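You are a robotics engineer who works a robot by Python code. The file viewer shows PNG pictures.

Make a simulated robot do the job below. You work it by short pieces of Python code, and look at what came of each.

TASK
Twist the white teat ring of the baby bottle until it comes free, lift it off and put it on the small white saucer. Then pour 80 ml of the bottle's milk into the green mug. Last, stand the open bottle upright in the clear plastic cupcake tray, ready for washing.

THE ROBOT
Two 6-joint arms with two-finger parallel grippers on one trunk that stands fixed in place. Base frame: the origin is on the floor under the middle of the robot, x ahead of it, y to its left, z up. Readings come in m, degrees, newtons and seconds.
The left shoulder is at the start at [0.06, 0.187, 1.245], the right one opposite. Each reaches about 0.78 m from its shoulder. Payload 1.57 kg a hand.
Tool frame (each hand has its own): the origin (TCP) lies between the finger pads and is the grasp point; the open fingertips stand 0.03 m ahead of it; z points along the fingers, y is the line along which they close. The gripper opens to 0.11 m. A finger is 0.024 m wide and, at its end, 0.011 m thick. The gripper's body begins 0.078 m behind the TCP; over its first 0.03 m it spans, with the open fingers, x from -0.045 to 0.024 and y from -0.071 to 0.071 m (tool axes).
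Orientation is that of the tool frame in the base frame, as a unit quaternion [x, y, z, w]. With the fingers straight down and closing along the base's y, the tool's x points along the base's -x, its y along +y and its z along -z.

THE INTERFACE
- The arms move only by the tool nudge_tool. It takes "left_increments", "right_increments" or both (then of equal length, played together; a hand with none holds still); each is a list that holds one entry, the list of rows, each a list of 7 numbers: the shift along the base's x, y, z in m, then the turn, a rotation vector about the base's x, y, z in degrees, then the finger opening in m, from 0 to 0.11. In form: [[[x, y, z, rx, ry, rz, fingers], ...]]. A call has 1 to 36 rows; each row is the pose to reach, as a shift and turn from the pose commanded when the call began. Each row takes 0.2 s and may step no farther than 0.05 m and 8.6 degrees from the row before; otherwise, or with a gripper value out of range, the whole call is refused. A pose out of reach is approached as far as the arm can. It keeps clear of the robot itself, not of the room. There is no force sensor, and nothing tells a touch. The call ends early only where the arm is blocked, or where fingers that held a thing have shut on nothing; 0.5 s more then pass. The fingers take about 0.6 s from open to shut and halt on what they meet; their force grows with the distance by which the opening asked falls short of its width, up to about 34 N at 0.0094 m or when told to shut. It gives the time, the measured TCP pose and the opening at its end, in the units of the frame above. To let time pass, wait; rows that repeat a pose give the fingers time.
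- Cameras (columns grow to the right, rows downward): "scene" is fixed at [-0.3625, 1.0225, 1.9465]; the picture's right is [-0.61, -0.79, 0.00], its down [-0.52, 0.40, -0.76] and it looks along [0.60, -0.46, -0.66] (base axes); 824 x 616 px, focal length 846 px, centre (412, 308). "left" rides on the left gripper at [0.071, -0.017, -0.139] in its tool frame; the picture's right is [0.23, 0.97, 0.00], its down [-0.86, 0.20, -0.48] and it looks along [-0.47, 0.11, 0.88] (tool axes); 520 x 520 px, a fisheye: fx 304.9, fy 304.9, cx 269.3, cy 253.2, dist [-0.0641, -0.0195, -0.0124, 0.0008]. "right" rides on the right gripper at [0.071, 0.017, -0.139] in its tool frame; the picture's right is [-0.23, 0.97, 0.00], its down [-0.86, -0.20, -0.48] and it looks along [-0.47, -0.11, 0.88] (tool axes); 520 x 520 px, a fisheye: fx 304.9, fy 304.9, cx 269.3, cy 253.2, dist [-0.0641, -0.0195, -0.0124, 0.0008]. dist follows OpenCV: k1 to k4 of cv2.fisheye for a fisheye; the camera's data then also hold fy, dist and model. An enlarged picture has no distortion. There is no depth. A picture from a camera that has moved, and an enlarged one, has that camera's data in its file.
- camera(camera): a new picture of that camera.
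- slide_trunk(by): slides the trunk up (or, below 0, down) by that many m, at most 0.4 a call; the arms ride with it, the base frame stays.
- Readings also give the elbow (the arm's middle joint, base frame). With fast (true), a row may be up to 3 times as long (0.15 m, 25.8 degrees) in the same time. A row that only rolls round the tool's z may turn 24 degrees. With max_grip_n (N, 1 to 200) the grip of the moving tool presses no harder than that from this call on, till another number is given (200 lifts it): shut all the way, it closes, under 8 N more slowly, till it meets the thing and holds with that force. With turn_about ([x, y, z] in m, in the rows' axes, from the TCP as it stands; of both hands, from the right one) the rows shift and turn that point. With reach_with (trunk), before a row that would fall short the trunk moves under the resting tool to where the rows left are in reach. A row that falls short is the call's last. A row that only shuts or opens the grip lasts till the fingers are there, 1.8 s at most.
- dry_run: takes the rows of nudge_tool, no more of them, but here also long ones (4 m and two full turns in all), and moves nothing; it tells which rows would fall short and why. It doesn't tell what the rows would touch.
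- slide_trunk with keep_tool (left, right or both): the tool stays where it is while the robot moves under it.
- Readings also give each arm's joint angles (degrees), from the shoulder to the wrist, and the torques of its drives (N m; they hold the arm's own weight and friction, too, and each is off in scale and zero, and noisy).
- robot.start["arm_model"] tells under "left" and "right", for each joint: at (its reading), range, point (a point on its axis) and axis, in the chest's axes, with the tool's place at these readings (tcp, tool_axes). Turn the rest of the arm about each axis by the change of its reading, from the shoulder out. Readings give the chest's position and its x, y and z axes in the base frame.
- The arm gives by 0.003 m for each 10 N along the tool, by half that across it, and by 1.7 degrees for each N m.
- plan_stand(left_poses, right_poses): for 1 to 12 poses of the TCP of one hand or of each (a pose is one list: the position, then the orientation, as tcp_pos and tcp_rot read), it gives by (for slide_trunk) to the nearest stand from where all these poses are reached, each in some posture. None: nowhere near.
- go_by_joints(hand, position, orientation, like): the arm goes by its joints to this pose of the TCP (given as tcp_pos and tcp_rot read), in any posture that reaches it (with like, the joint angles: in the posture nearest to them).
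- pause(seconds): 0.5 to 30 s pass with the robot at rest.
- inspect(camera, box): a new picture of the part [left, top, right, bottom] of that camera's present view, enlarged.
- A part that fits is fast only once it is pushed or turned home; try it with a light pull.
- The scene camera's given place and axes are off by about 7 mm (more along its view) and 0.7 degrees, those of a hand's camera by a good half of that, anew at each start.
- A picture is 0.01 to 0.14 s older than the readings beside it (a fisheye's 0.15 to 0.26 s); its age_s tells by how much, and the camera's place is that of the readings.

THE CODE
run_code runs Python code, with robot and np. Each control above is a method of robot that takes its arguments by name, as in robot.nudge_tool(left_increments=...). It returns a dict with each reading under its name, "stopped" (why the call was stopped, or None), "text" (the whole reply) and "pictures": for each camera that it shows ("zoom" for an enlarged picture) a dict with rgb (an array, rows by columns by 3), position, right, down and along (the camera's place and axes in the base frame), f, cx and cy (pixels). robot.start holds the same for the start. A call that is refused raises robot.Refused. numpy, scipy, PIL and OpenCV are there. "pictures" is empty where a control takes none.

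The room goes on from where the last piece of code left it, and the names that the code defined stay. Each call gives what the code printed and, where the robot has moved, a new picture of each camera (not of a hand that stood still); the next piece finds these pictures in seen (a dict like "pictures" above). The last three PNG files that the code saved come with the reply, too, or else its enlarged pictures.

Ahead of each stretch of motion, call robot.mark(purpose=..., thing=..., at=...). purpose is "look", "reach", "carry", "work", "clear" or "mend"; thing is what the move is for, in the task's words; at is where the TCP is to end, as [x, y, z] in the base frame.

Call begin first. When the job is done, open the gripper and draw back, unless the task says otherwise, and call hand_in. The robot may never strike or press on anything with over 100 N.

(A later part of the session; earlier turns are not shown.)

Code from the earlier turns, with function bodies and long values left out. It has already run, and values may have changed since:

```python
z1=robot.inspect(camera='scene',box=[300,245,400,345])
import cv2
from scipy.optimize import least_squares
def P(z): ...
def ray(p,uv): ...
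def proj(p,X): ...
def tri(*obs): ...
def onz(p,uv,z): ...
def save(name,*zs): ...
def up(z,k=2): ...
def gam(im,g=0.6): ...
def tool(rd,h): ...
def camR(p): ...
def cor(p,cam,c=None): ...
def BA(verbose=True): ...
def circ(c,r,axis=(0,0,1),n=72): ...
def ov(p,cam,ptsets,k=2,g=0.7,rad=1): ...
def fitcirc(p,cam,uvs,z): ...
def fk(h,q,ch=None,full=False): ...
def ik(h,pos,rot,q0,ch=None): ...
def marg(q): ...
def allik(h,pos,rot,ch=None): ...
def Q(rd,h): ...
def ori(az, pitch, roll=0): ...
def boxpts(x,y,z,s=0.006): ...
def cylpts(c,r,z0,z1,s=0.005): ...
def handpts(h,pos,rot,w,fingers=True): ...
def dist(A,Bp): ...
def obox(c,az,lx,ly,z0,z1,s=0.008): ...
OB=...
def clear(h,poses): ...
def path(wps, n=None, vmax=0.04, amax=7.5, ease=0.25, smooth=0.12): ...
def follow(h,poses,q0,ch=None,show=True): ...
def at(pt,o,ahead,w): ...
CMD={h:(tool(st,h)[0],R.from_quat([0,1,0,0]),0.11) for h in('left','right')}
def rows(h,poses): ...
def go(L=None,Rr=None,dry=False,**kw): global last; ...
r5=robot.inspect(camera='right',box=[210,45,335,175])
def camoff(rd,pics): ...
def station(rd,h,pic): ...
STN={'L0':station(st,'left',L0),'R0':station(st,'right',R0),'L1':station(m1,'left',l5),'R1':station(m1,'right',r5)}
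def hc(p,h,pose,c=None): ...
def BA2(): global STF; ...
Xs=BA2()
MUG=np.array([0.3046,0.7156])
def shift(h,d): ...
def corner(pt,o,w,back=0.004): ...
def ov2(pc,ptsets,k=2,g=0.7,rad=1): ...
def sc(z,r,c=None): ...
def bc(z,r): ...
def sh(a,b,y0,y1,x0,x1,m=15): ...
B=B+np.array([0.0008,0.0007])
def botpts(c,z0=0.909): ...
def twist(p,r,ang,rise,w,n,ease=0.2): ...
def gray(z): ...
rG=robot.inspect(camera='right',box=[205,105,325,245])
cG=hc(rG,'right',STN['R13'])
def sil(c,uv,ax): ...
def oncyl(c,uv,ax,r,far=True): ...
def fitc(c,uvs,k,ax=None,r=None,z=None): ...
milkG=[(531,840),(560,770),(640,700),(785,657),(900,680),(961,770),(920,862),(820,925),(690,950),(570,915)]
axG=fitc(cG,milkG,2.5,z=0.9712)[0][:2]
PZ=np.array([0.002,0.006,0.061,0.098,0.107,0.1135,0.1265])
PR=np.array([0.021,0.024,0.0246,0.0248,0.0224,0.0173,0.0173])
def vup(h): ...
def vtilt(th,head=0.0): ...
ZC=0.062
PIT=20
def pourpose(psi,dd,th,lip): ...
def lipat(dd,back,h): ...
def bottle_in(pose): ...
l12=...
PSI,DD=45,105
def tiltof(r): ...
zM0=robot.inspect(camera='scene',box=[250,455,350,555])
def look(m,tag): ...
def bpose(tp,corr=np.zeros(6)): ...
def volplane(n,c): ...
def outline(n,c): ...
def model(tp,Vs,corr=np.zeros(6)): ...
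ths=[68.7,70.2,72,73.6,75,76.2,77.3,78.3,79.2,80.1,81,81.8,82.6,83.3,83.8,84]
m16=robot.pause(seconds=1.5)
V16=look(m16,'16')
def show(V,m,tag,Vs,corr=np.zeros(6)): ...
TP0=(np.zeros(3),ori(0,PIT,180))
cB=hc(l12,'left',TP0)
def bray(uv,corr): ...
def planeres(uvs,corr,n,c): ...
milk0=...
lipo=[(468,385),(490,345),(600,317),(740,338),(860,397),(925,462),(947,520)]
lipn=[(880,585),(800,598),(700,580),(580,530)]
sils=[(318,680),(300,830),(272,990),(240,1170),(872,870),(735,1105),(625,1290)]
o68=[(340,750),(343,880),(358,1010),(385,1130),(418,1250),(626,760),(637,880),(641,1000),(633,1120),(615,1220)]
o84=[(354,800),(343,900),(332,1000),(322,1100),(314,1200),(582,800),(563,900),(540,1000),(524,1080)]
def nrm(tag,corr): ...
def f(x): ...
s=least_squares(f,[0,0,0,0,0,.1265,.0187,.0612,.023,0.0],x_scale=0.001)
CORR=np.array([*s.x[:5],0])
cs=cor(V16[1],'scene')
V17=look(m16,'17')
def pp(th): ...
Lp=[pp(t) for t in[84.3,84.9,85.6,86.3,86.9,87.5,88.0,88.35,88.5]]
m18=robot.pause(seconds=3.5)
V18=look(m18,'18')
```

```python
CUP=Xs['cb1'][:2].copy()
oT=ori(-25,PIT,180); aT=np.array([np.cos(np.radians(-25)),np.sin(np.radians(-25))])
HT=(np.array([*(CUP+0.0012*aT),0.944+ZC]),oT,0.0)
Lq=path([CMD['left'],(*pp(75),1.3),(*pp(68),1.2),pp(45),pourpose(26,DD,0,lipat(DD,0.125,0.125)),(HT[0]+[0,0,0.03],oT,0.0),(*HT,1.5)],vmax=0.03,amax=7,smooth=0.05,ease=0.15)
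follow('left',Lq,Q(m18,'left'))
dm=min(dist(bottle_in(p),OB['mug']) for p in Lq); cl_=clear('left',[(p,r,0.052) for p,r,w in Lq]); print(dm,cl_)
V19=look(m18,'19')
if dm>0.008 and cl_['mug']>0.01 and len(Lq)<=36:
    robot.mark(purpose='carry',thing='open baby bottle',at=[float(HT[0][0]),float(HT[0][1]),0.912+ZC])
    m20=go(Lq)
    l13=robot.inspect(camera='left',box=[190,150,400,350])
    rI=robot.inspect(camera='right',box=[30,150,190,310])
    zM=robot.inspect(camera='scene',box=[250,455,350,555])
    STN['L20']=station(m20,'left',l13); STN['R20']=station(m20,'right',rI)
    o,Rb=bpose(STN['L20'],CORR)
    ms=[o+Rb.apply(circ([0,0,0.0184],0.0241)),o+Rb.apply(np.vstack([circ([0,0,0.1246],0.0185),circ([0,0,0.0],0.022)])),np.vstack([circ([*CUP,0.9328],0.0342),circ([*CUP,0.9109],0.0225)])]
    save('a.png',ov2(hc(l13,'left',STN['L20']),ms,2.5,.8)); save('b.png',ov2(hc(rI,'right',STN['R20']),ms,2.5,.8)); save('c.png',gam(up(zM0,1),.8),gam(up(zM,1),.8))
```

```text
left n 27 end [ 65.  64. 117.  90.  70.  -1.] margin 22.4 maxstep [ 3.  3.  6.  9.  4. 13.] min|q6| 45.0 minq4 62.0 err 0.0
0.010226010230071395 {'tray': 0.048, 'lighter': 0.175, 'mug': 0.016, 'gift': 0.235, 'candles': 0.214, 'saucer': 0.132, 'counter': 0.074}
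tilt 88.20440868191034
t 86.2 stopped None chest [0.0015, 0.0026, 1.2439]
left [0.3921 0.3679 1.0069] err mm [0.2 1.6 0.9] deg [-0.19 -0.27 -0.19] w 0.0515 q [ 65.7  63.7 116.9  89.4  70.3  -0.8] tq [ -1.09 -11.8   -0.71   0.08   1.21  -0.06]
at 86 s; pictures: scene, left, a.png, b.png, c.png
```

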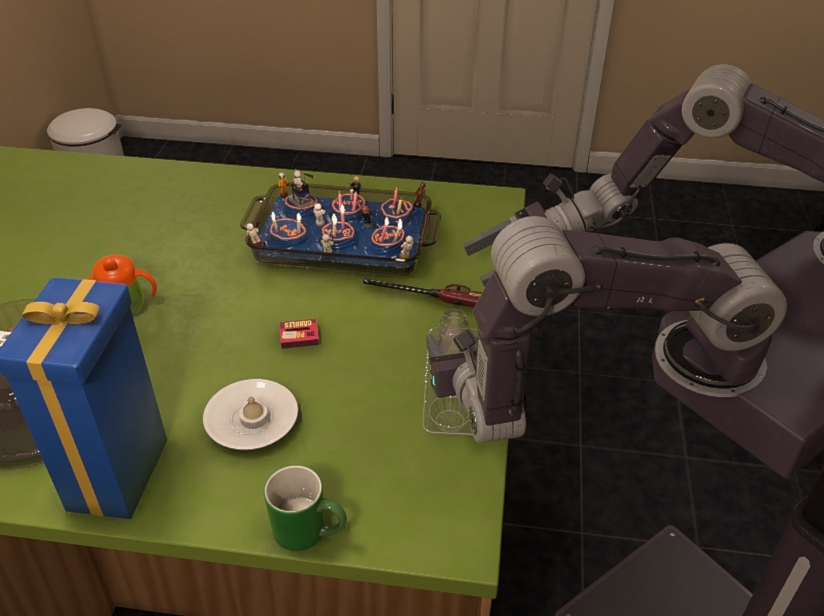

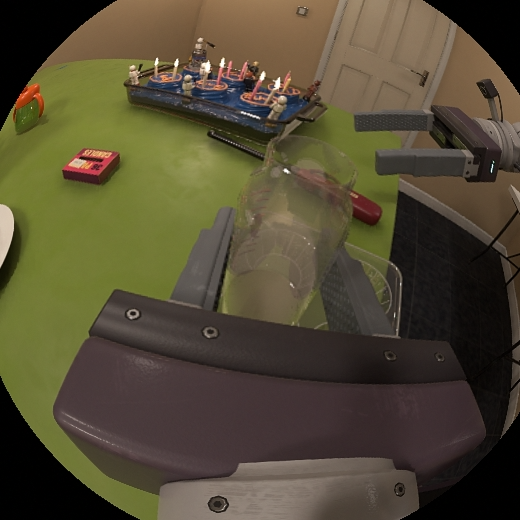

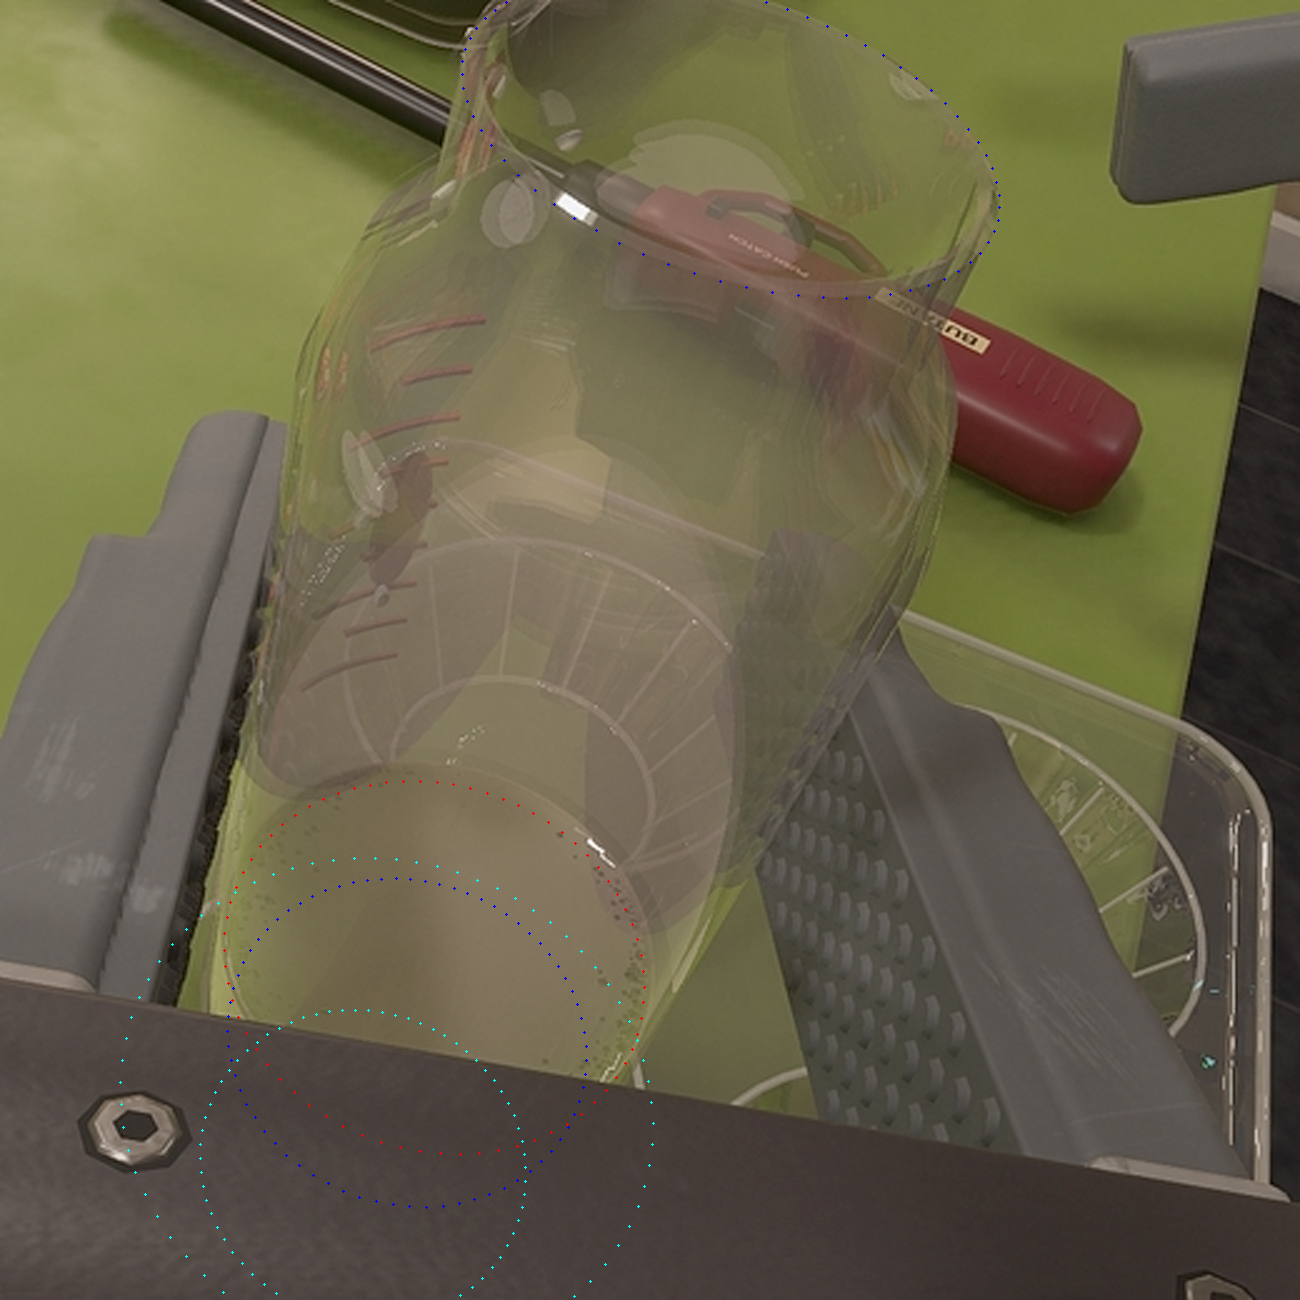

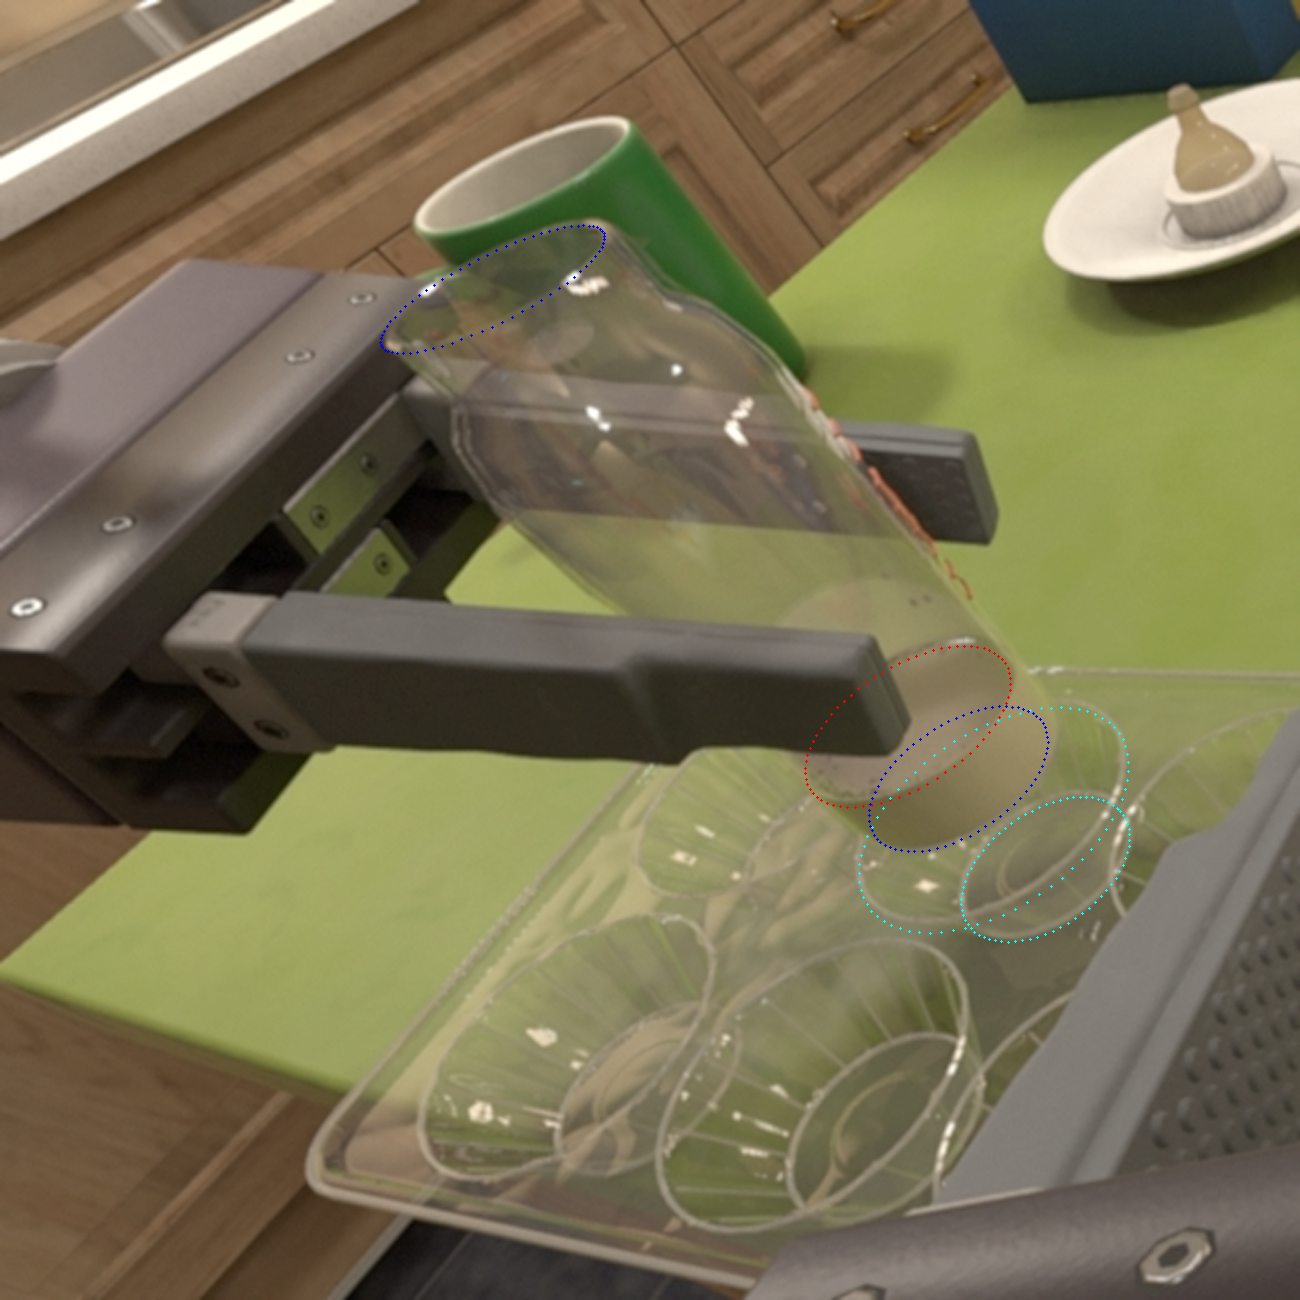

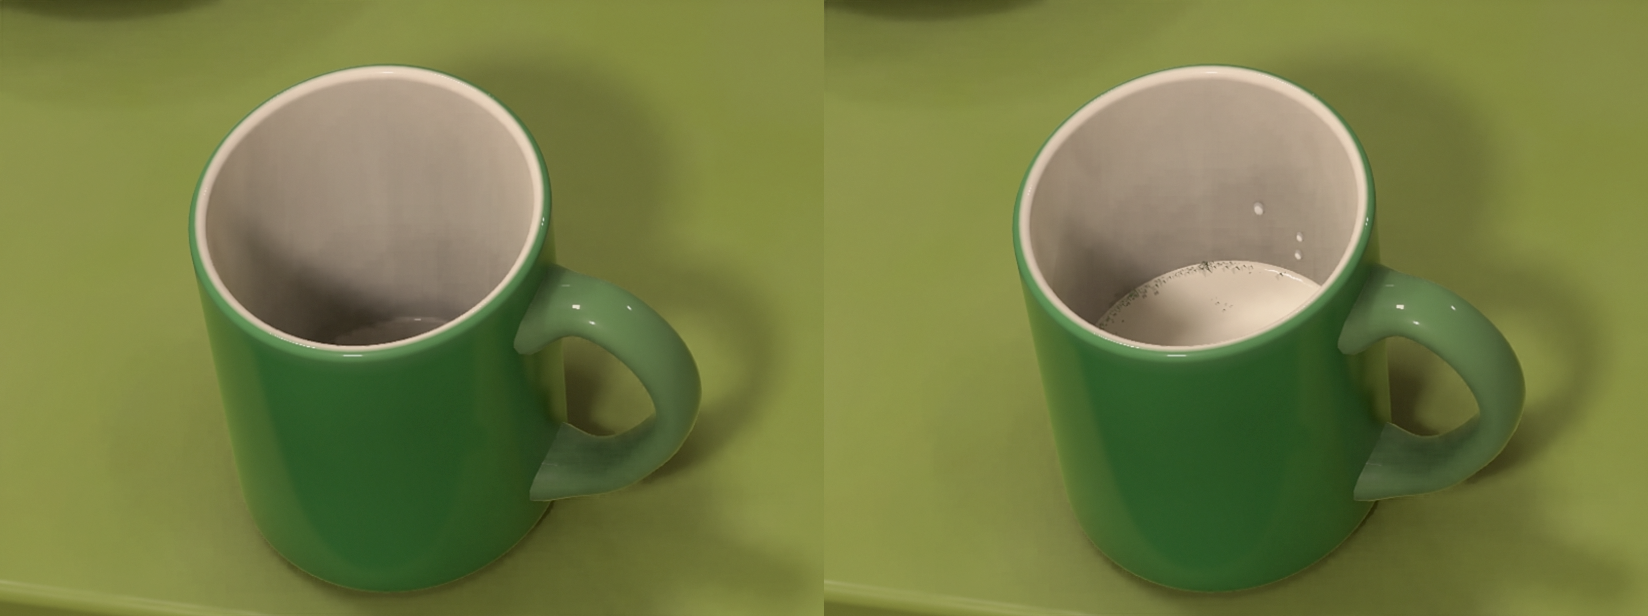

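```python
l14=robot.inspect(camera='left',box=[210,245,320,335])
rJ=robot.inspect(camera='right',box=[95,200,170,275])
z12=robot.inspect(camera='scene',box=[400,295,500,395])
def enh(im):
    im=np.asarray(im,float); lo,hi=np.percentile(im,[1,99.5]); return np.clip((im-lo)/(hi-lo)*255,0,255).astype(np.uint8)
save('a.png',enh(up(l14,2.5))); save('b.png',enh(up(rJ,2.5))); save('c.png',ov2(cor(z12,'scene'),ms+[circ(Xs['ct0'],0.0342)],1.5,.8))
print(o,CUP,np.degrees(Rb.apply([0,0,1])[:2]))
```

```text
[0.39063498 0.36738115 0.94645119] [0.39082402 0.36680523] [0.01775987 0.6431006 ]
at 86 s; pictures: a.png, b.png, c.png
```

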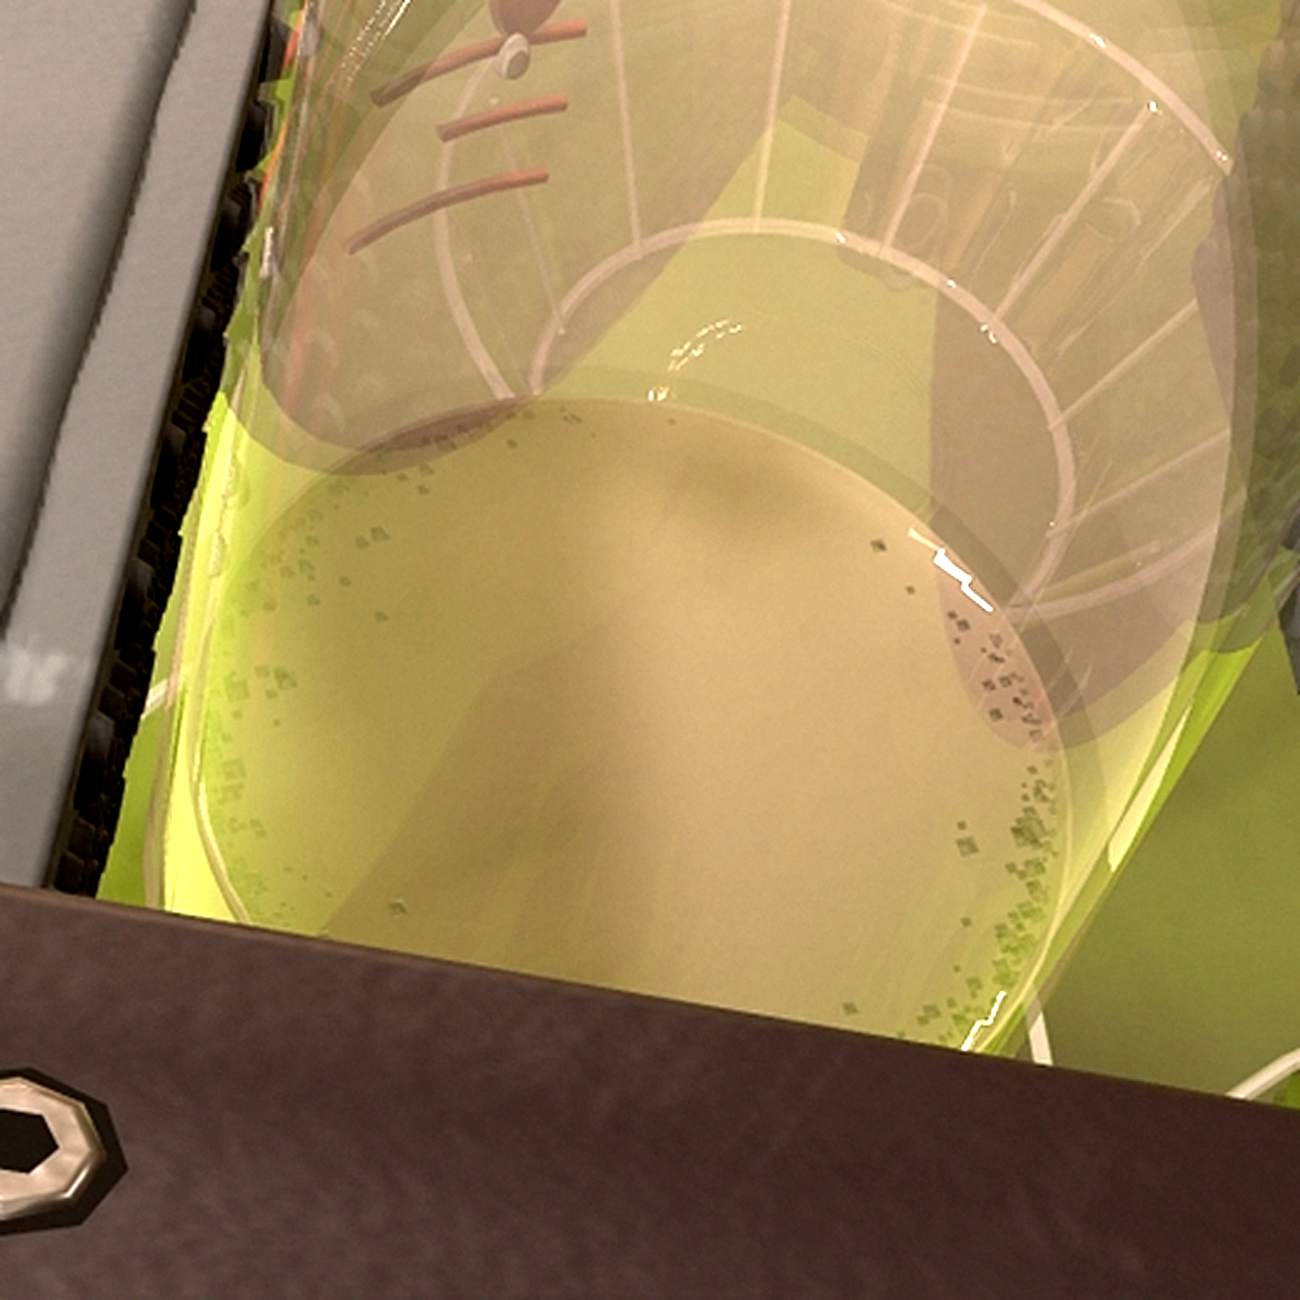

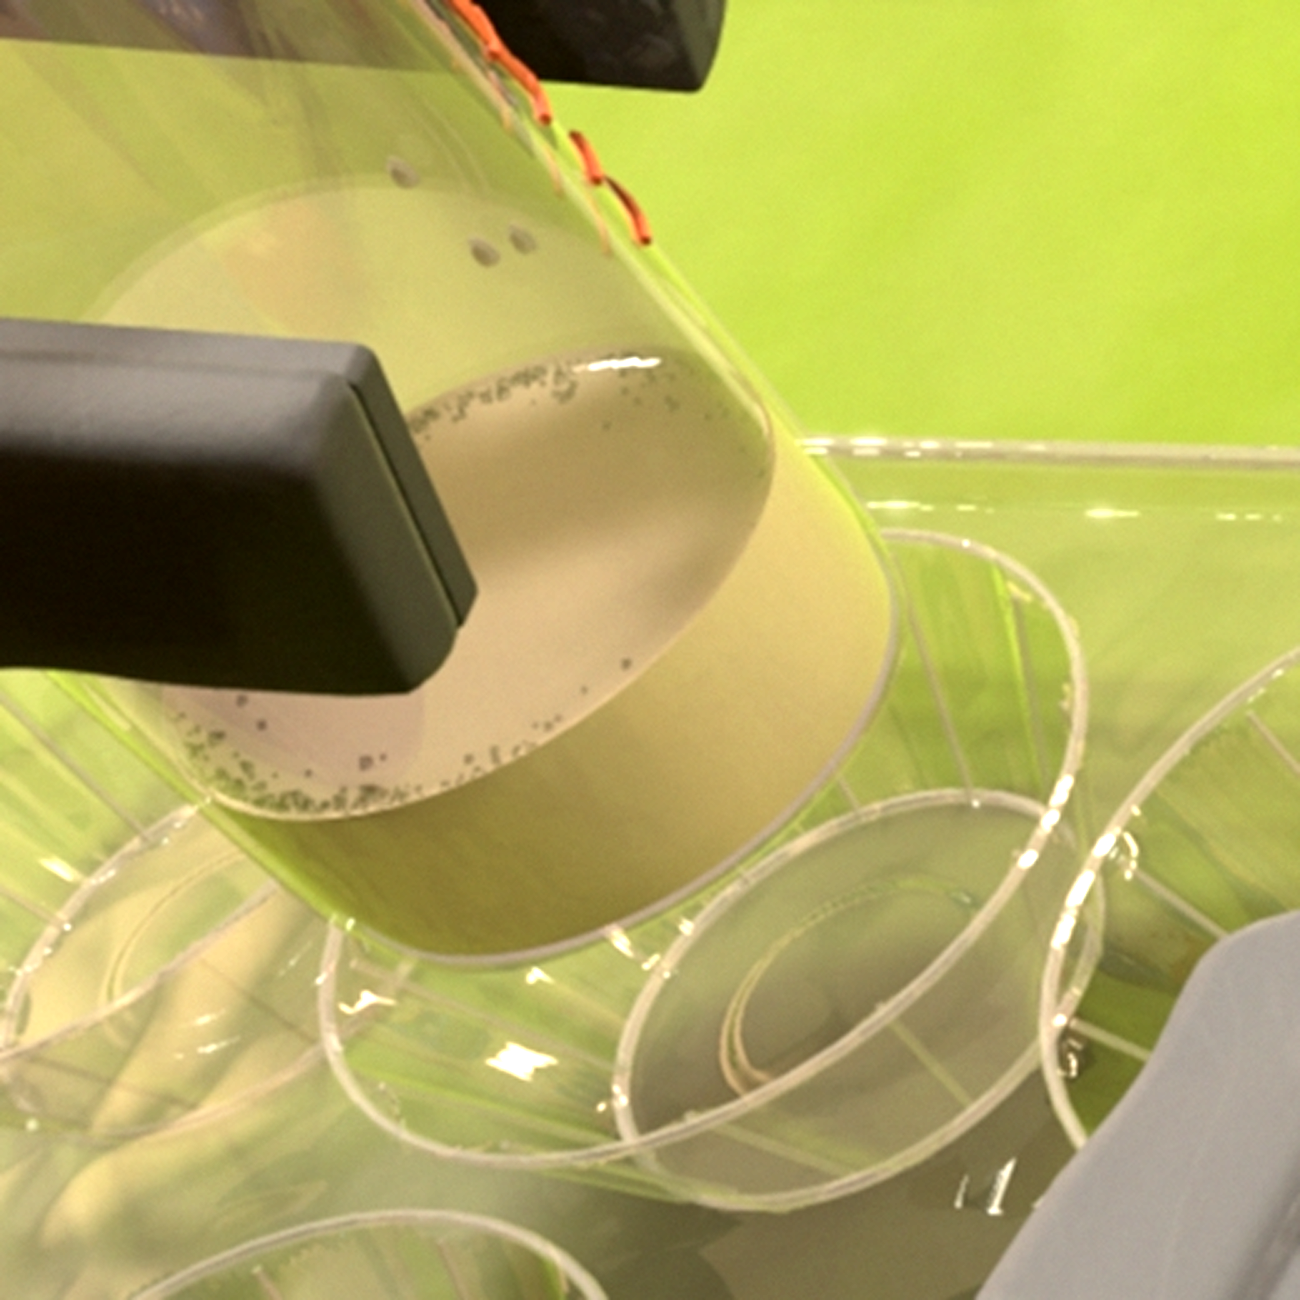

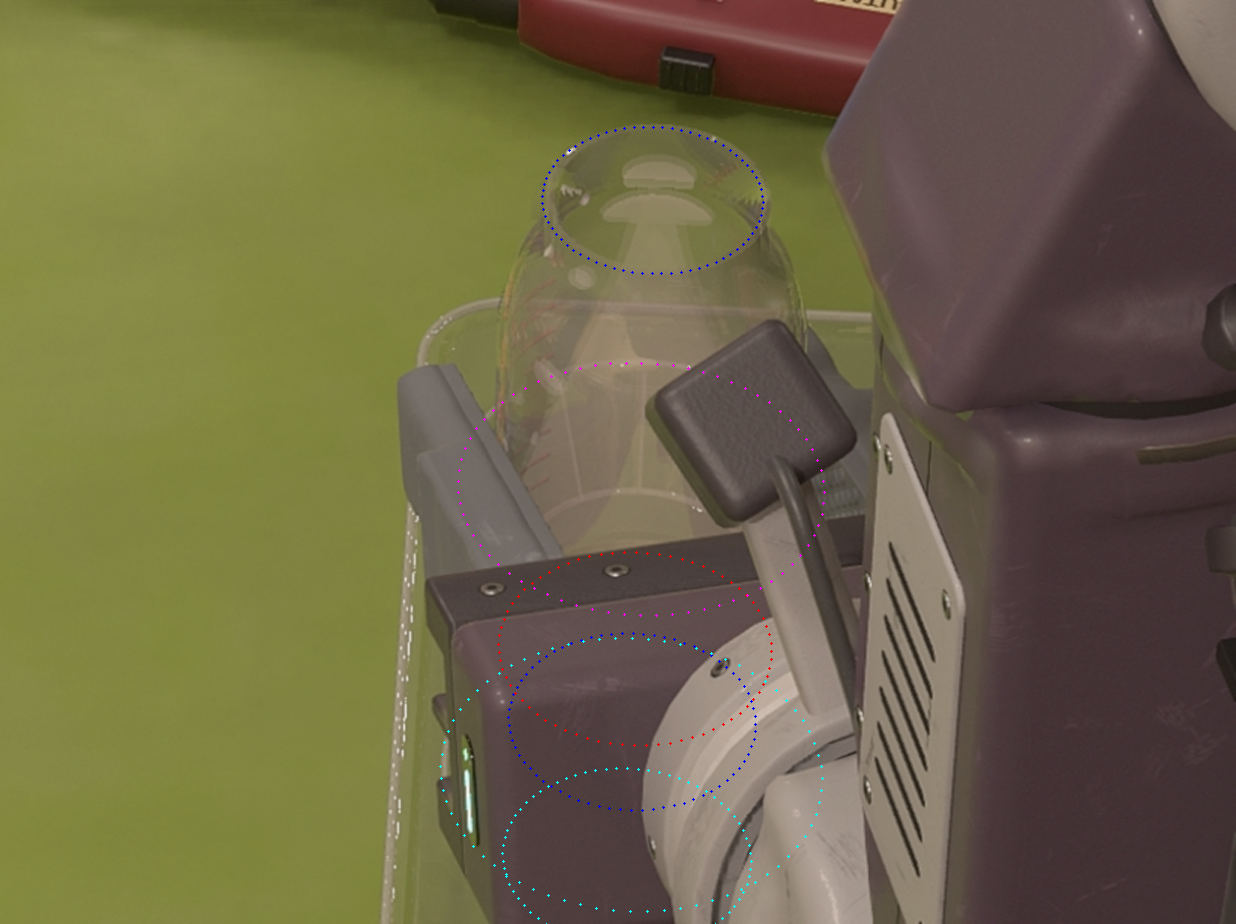

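```python
c14=hc(l14,'left',TP0); ob,Rb0=bpose(TP0,CORR)
pts=[(197,750),(225,590),(310,485),(430,420),(580,397),(760,428),(920,530),(1030,680),(1071,840),(1030,995),(240,915)]
def f(x):
    e=[]
    for uv in pts:
        o_,d=ray(c14,np.array(uv)/2.5); o_=Rb0.inv().apply(o_-ob); d=Rb0.inv().apply(d); X=o_+d*(x[0]-o_[2])/d[2]; e.append(np.hypot(X[0],X[1])-x[1])
    return np.array(e)*1000
s=least_squares(f,[0.018,0.024]); print('left: level,r',s.x,s.fun.round(2),'poured',vup(0.06127)-vup(s.x[0]))
cJ=hc(rJ,'right',STN['R20'])
mk=[(410,415),(510,365),(620,346),(730,372),(775,450),(720,580),(600,710),(450,792),(310,820),(210,795)]
bt=[(892,600),(860,720),(770,830),(640,915),(480,958),(400,940)]
print(fitc(cJ,mk,2.5,r=0.0243),fitc(cJ,mk,2.5,ax=o[:2]),fitc(cJ,bt,2.5,ax=o[:2]))
ct=[(900,535),(1030,580),(1082,700),(1030,858),(880,1015),(700,1122),(520,1160),(370,1110),(322,990)]
cb=[(970,793),(800,840),(680,935),(618,1090),(670,1185),(770,1203),(940,1135),(1050,1030),(1100,920)]
print(fitc(cJ,ct,2.5,z=0.9328),fitc(cJ,ct,2.5,r=0.0342),fitc(cJ,cb,2.5,z=0.9109),fitc(cJ,cb,2.5,r=0.0225))
cs=cor(zM,'scene')
for r in(.033,.034,.035):
    zt=np.mean([oncyl(cs,uv,MUG,r)[2] for uv in[(400,261),(320,282),(480,278)]]); zb=oncyl(cs,(415,316),MUG,r-0.001)[2]; print(r,zt,zb,np.pi*r*r*(zt-zb)*1e6)
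```

```text
left: level,r [0.02175828 0.0243207 ] [-0.16  0.35  0.4   0.3   0.12  0.13 -0.42 -0.59 -0.1   0.09 -0.11] poured 73.81641284629262
(array([0.394 , 0.3622, 0.9702, 0.0243]), np.float64(0.53)) (array([0.3924, 0.367 , 0.9671, 0.0247]), np.float64(0.53)) (array([0.3922, 0.3678, 0.9481, 0.0238]), np.float64(0.14))
(array([0.3905, 0.3704, 0.9328, 0.0339]), np.float64(0.36)) (array([0.3897, 0.3728, 0.931 , 0.0342]), np.float64(0.36)) (array([0.391 , 0.3689, 0.9109, 0.0227]), np.float64(0.39)) (array([0.3918, 0.3666, 0.9129, 0.0225]), np.float64(0.39))
0.033 0.9402608732224446 0.9201504103557878 68.8018029359731
0.034 0.9387492226346069 0.9187743141258331 72.54249785634964
0.035 0.937252442180318 0.9173999002226725 76.40153496229732
at 86 s; pictures: none, as the robot has not moved
```

```python
def column(c,top,bot,k,r_top,ax0,zt,zb,up_=np.array([0,0,1.])):
    def f(x):
        e=[]
        for uvs,z,r in((top,x[2],r_top),(bot,x[3],x[4])):
            cc=np.array([x[0],x[1],x[2]])+up_*(z-x[2])
            for uv in uvs:
                o_,d=ray(c,np.array(uv)/k); X=o_+d*((cc-o_)@up_)/(d@up_); e.append(np.linalg.norm(X-cc)-r)
        return np.array(e)*1000
    s=least_squares(f,[*ax0,zt,zb,0.0235],x_scale=0.001); return s.x.round(4),'h',round(s.x[2]-s.x[3],4),s.fun.std().round(2)
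print('G',column(cG,milkG,[(1018,1130),(988,1205),(900,1262),(805,1279),(720,1259),(664,1213)],2.5,0.0246,axG,.971,.913))
print('J',column(cJ,mk,bt,2.5,0.0243,o[:2],.967,.948,Rb.apply([0,0,1])),column(cJ,mk,bt,2.5,0.0243,o[:2],.967,.948))
save('a.png',enh(up(P(r5)['rgb'][280:510,170:370],5.5))); save('b.png',enh(up(P(z1)['rgb'][285:585,300:530],4.2))); save('c.png',enh(up(P(rG)['rgb'][250:520,190:430],4.6)))
```

```text
G (array([0.5591, 0.301 , 0.9712, 0.915 , 0.024 ]), 'h', np.float64(0.0562), np.float64(0.3))
J (array([0.395 , 0.3595, 0.9719, 0.9537, 0.023 ]), 'h', np.float64(0.0182), np.float64(0.26)) (array([0.394 , 0.3623, 0.9701, 0.9519, 0.0233]), 'h', np.float64(0.0181), np.float64(0.22))
at 86 s; pictures: a.png, b.png, c.png
```

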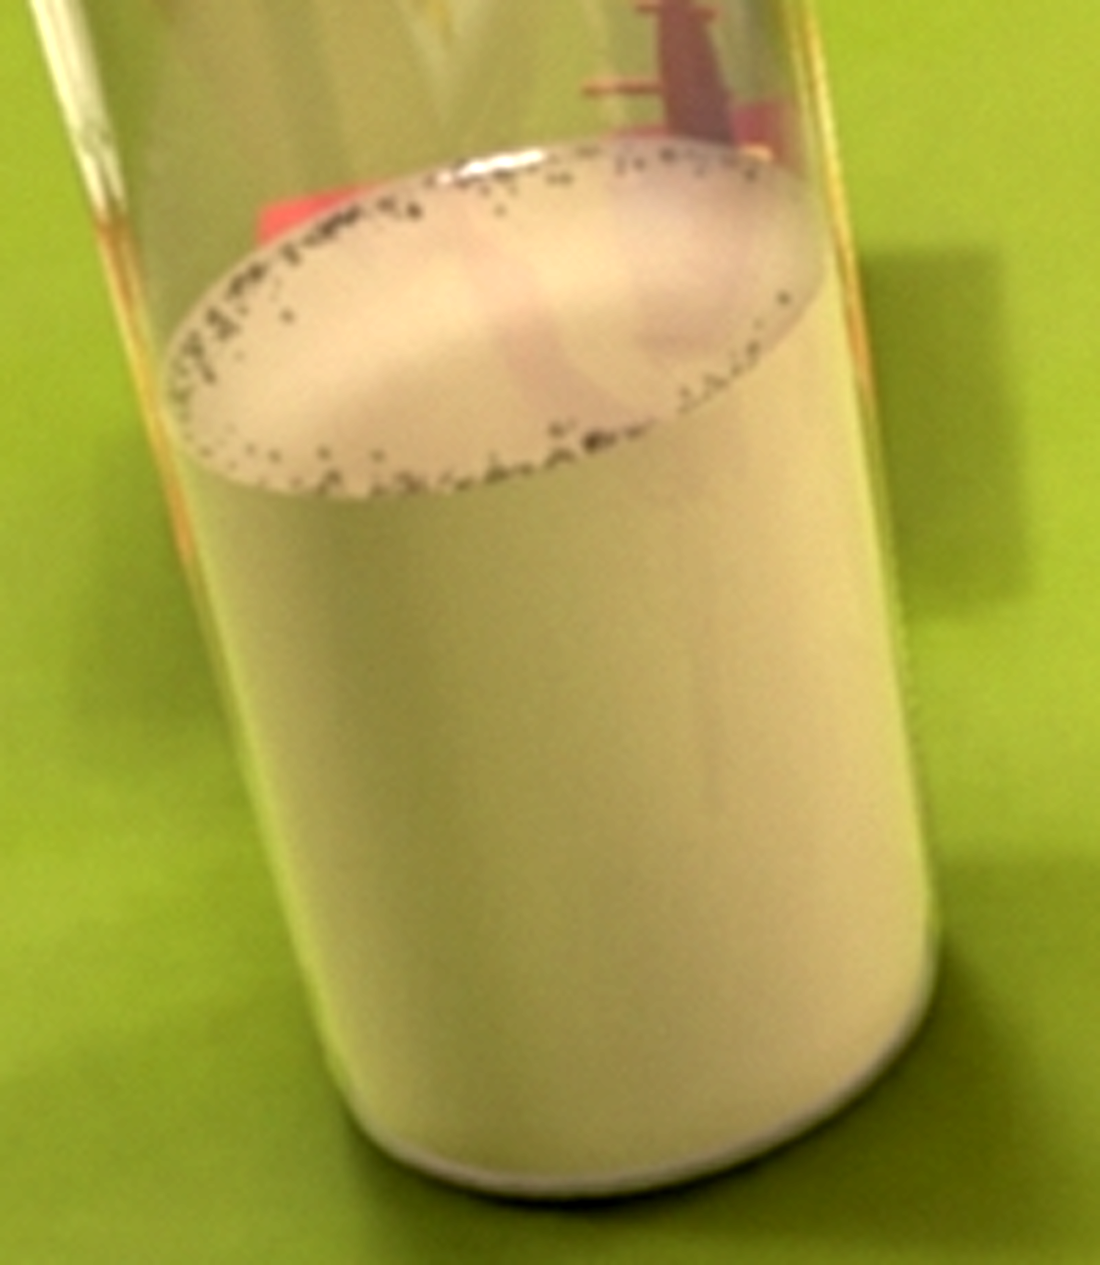

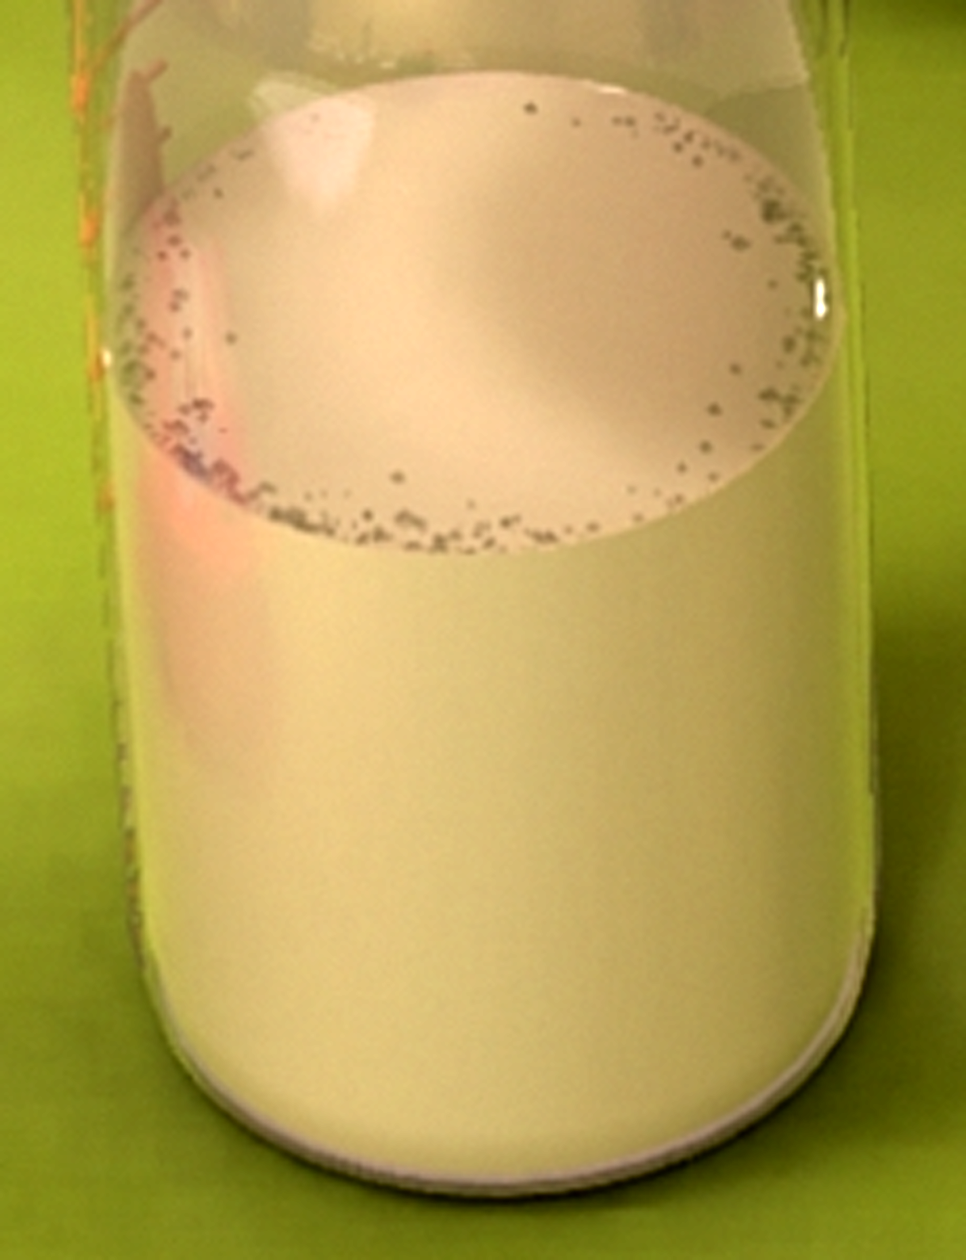

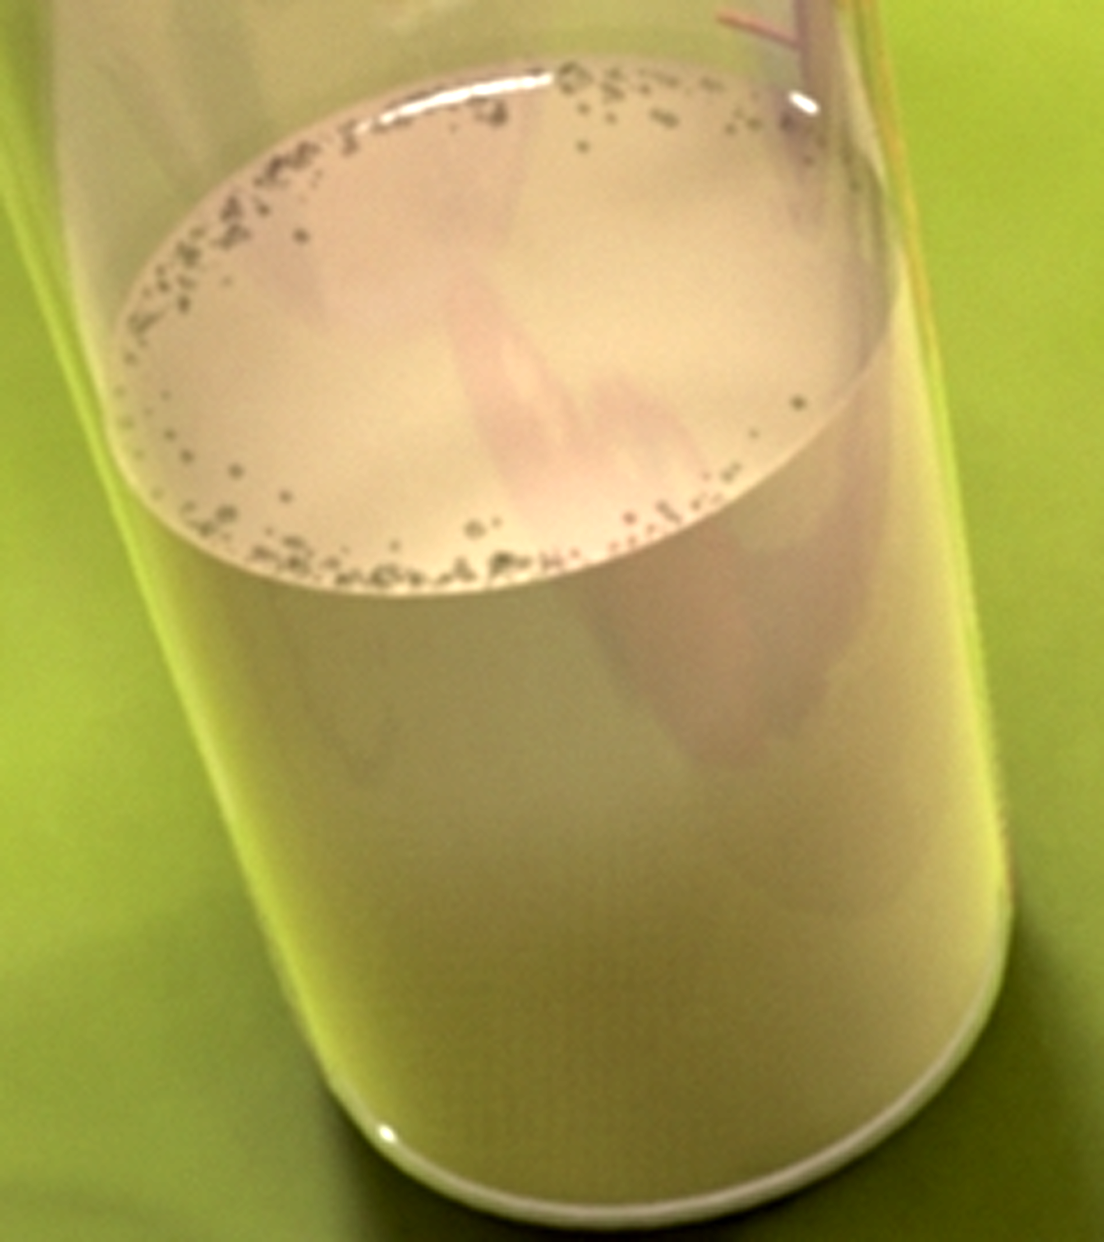

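```python
def cvt(pts,k,x0,y0): return [(u/k+x0,v/k+y0) for u,v in pts]
def column2(c,top,bot,zt,rb,ax0,up_=np.array([0,0,1.])):
    def f(x):
        e=[]
        for uvs,z,r in((top,zt,x[2]),(bot,x[3],rb)):
            cc=np.array([x[0],x[1],zt])+up_*(z-zt)
            for uv in uvs:
                o_,d=ray(c,np.array(uv)); X=o_+d*((cc-o_)@up_)/(d@up_); e.append(np.linalg.norm(X-cc)-r)
        return np.array(e)*1000
    s=least_squares(f,[*ax0,0.0245,zt-0.04],x_scale=0.001); return s.x.round(4),'h',round(zt-s.x[3],4),s.fun.std().round(2)
print('S',column2(cor(z1,'scene'),cvt([(108,335),(160,200),(300,105),(480,71),(660,103),(790,190),(838,310),(780,440),(630,527),(460,554),(290,525),(160,440)],4.2,300,285),cvt([(195,1055),(320,1145),(510,1178),(690,1135),(820,1020)],4.2,300,285),0.9712,0.0235,B))
print('r5',column2(hc(r5,'right',STF['R1']),cvt([(160,385),(260,255),(480,158),(660,137),(790,172),(826,240),(750,360),(560,465),(360,499),(210,468)],5.5,170,280),cvt([(375,1120),(450,1160),(570,1176),(720,1143),(850,1075),(920,1000)],5.5,170,280),0.9712,0.0235,B))
print('G',column2(cG,cvt(milkG,2.5,0,0),cvt([(400,1135),(500,1188),(610,1205),(760,1172),(900,1085),(980,1000)],4.6,190,250),0.9712,0.0235,axG))
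print('J',column2(cJ,cvt(mk,2.5,0,0),cvt(bt,2.5,0,0),0.9675,0.0235,o[:2]))
Lr=path([CMD['left'],(HT[0]+[0,0,0.03],oT,0.0),pourpose(26,DD,0,lipat(DD,0.125,0.125)),pp(45),(*pp(68),1.2),(*pp(80),2.0)],vmax=0.03,amax=7,smooth=0.05,ease=0.15)
print(len(Lr),[round(tiltof(p[1]),1) for p in Lr])
```

```text
S (array([0.6127, 0.4181, 0.025 , 0.9126]), 'h', np.float64(0.0586), np.float64(0.26))
r5 (array([0.6125, 0.4191, 0.0249, 0.9131]), 'h', np.float64(0.0581), np.float64(0.45))
G (array([0.559 , 0.301 , 0.0246, 0.9149]), 'h', np.float64(0.0563), np.float64(0.28))
J (array([0.3916, 0.3658, 0.0248, 0.9263]), 'h', np.float64(0.0412), np.float64(6.46))
27 [0.0, 0.0, 0.0, 0.0, 0.0, 0.0, 0.0, 0.0, 0.0, 0.8, 4.2, 10.0, 16.4, 22.8, 29.2, 35.5, 41.8, 47.9, 53.7, 59.4, 64.9, 69.5, 73.2, 76.2, 78.3, 79.6, 80.0]
at 86 s; pictures: none, as the robot has not moved
```

```python
Lr=path([CMD['left'],(HT[0]+[0,0,0.03],oT,0.0),pourpose(26,DD,0,lipat(DD,0.125,0.125)),pp(45),(*pp(68),1.4),(*pp(80),2.5)],vmax=0.03,amax=7,smooth=0.05,ease=0.15)
dm=min(dist(bottle_in(p),OB['mug']) for p in Lr); print(dm,len(Lr)); assert dm>0.008
Lp=[pp(t) for t in[80.5,81.4,82.5,83.6,84.7,85.7,86.6,87.4,88.1,88.7,89.2,89.5,89.6]]
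robot.mark(purpose='carry',thing='baby bottle',at=[float(x) for x in Lr[-1][0]])
m21=go(Lr)
robot.mark(purpose='work',thing='milk into the green mug',at=[float(x) for x in Lp[-1][0]])
m22=go(Lp)
m22=robot.pause(seconds=2.0)
zM2=robot.inspect(camera='scene',box=[250,455,350,555])
V22=look(m22,'22'); show(V22,m22,'22',[26],CORR)
def edge(z):
    g=cv2.GaussianBlur(gray(z),(0,0),0.7); out=[]
    for x in(420,440,460):
        col=g[225:300,x-6:x+7].mean(1); d=np.diff(col); i=int(d.argmax()); out.append(round(225+i+0.5+0.5*(d[i-1]-d[i+1])/(d[i-1]-2*d[i]+d[i+1]),1))
    return out
print(edge(zM),edge(zM2))
save('b.png',gam(up(P(zM)['rgb'][0:400,180:580],2),.8),gam(up(P(zM2)['rgb'][0:400,180:580],2),.8))
save('c.png',gam(up(V19[2],1.6),.8),gam(up(V22[2],1.6),.8))
```

```text
0.010450175107820866 29
t 92.5 stopped None chest [0.0012, 0.0025, 1.2446]
left [0.3254 0.643  1.0371] err mm [1.2 0.5 0.3] deg [ 0.09  0.28 -0.03] w 0.0515 q [ 82.9  65.5  72.9  70.8  63.8 137.5] tq [ -1.56 -15.11  -4.18   0.88   0.8   -0.03]
t 95.8 stopped None chest [0.0012, 0.0026, 1.2446]
left [0.323  0.6507 1.0444] err mm [0.6 1.4 0.9] deg [ 0.05  0.12 -0.11] w 0.0515 q [ 84.2  71.7  60.1  67.1  72.9 151.8] tq [ -1.17 -15.83  -4.14   0.95   0.7    0.  ]
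tilt 89.51917483432271
[np.float32(260.5), np.float32(263.1), np.float32(268.3)] [np.float32(253.1), np.float32(255.8), np.float32(261.2)]
at 98 s; pictures: scene, left, a.png, b.png, c.png
```

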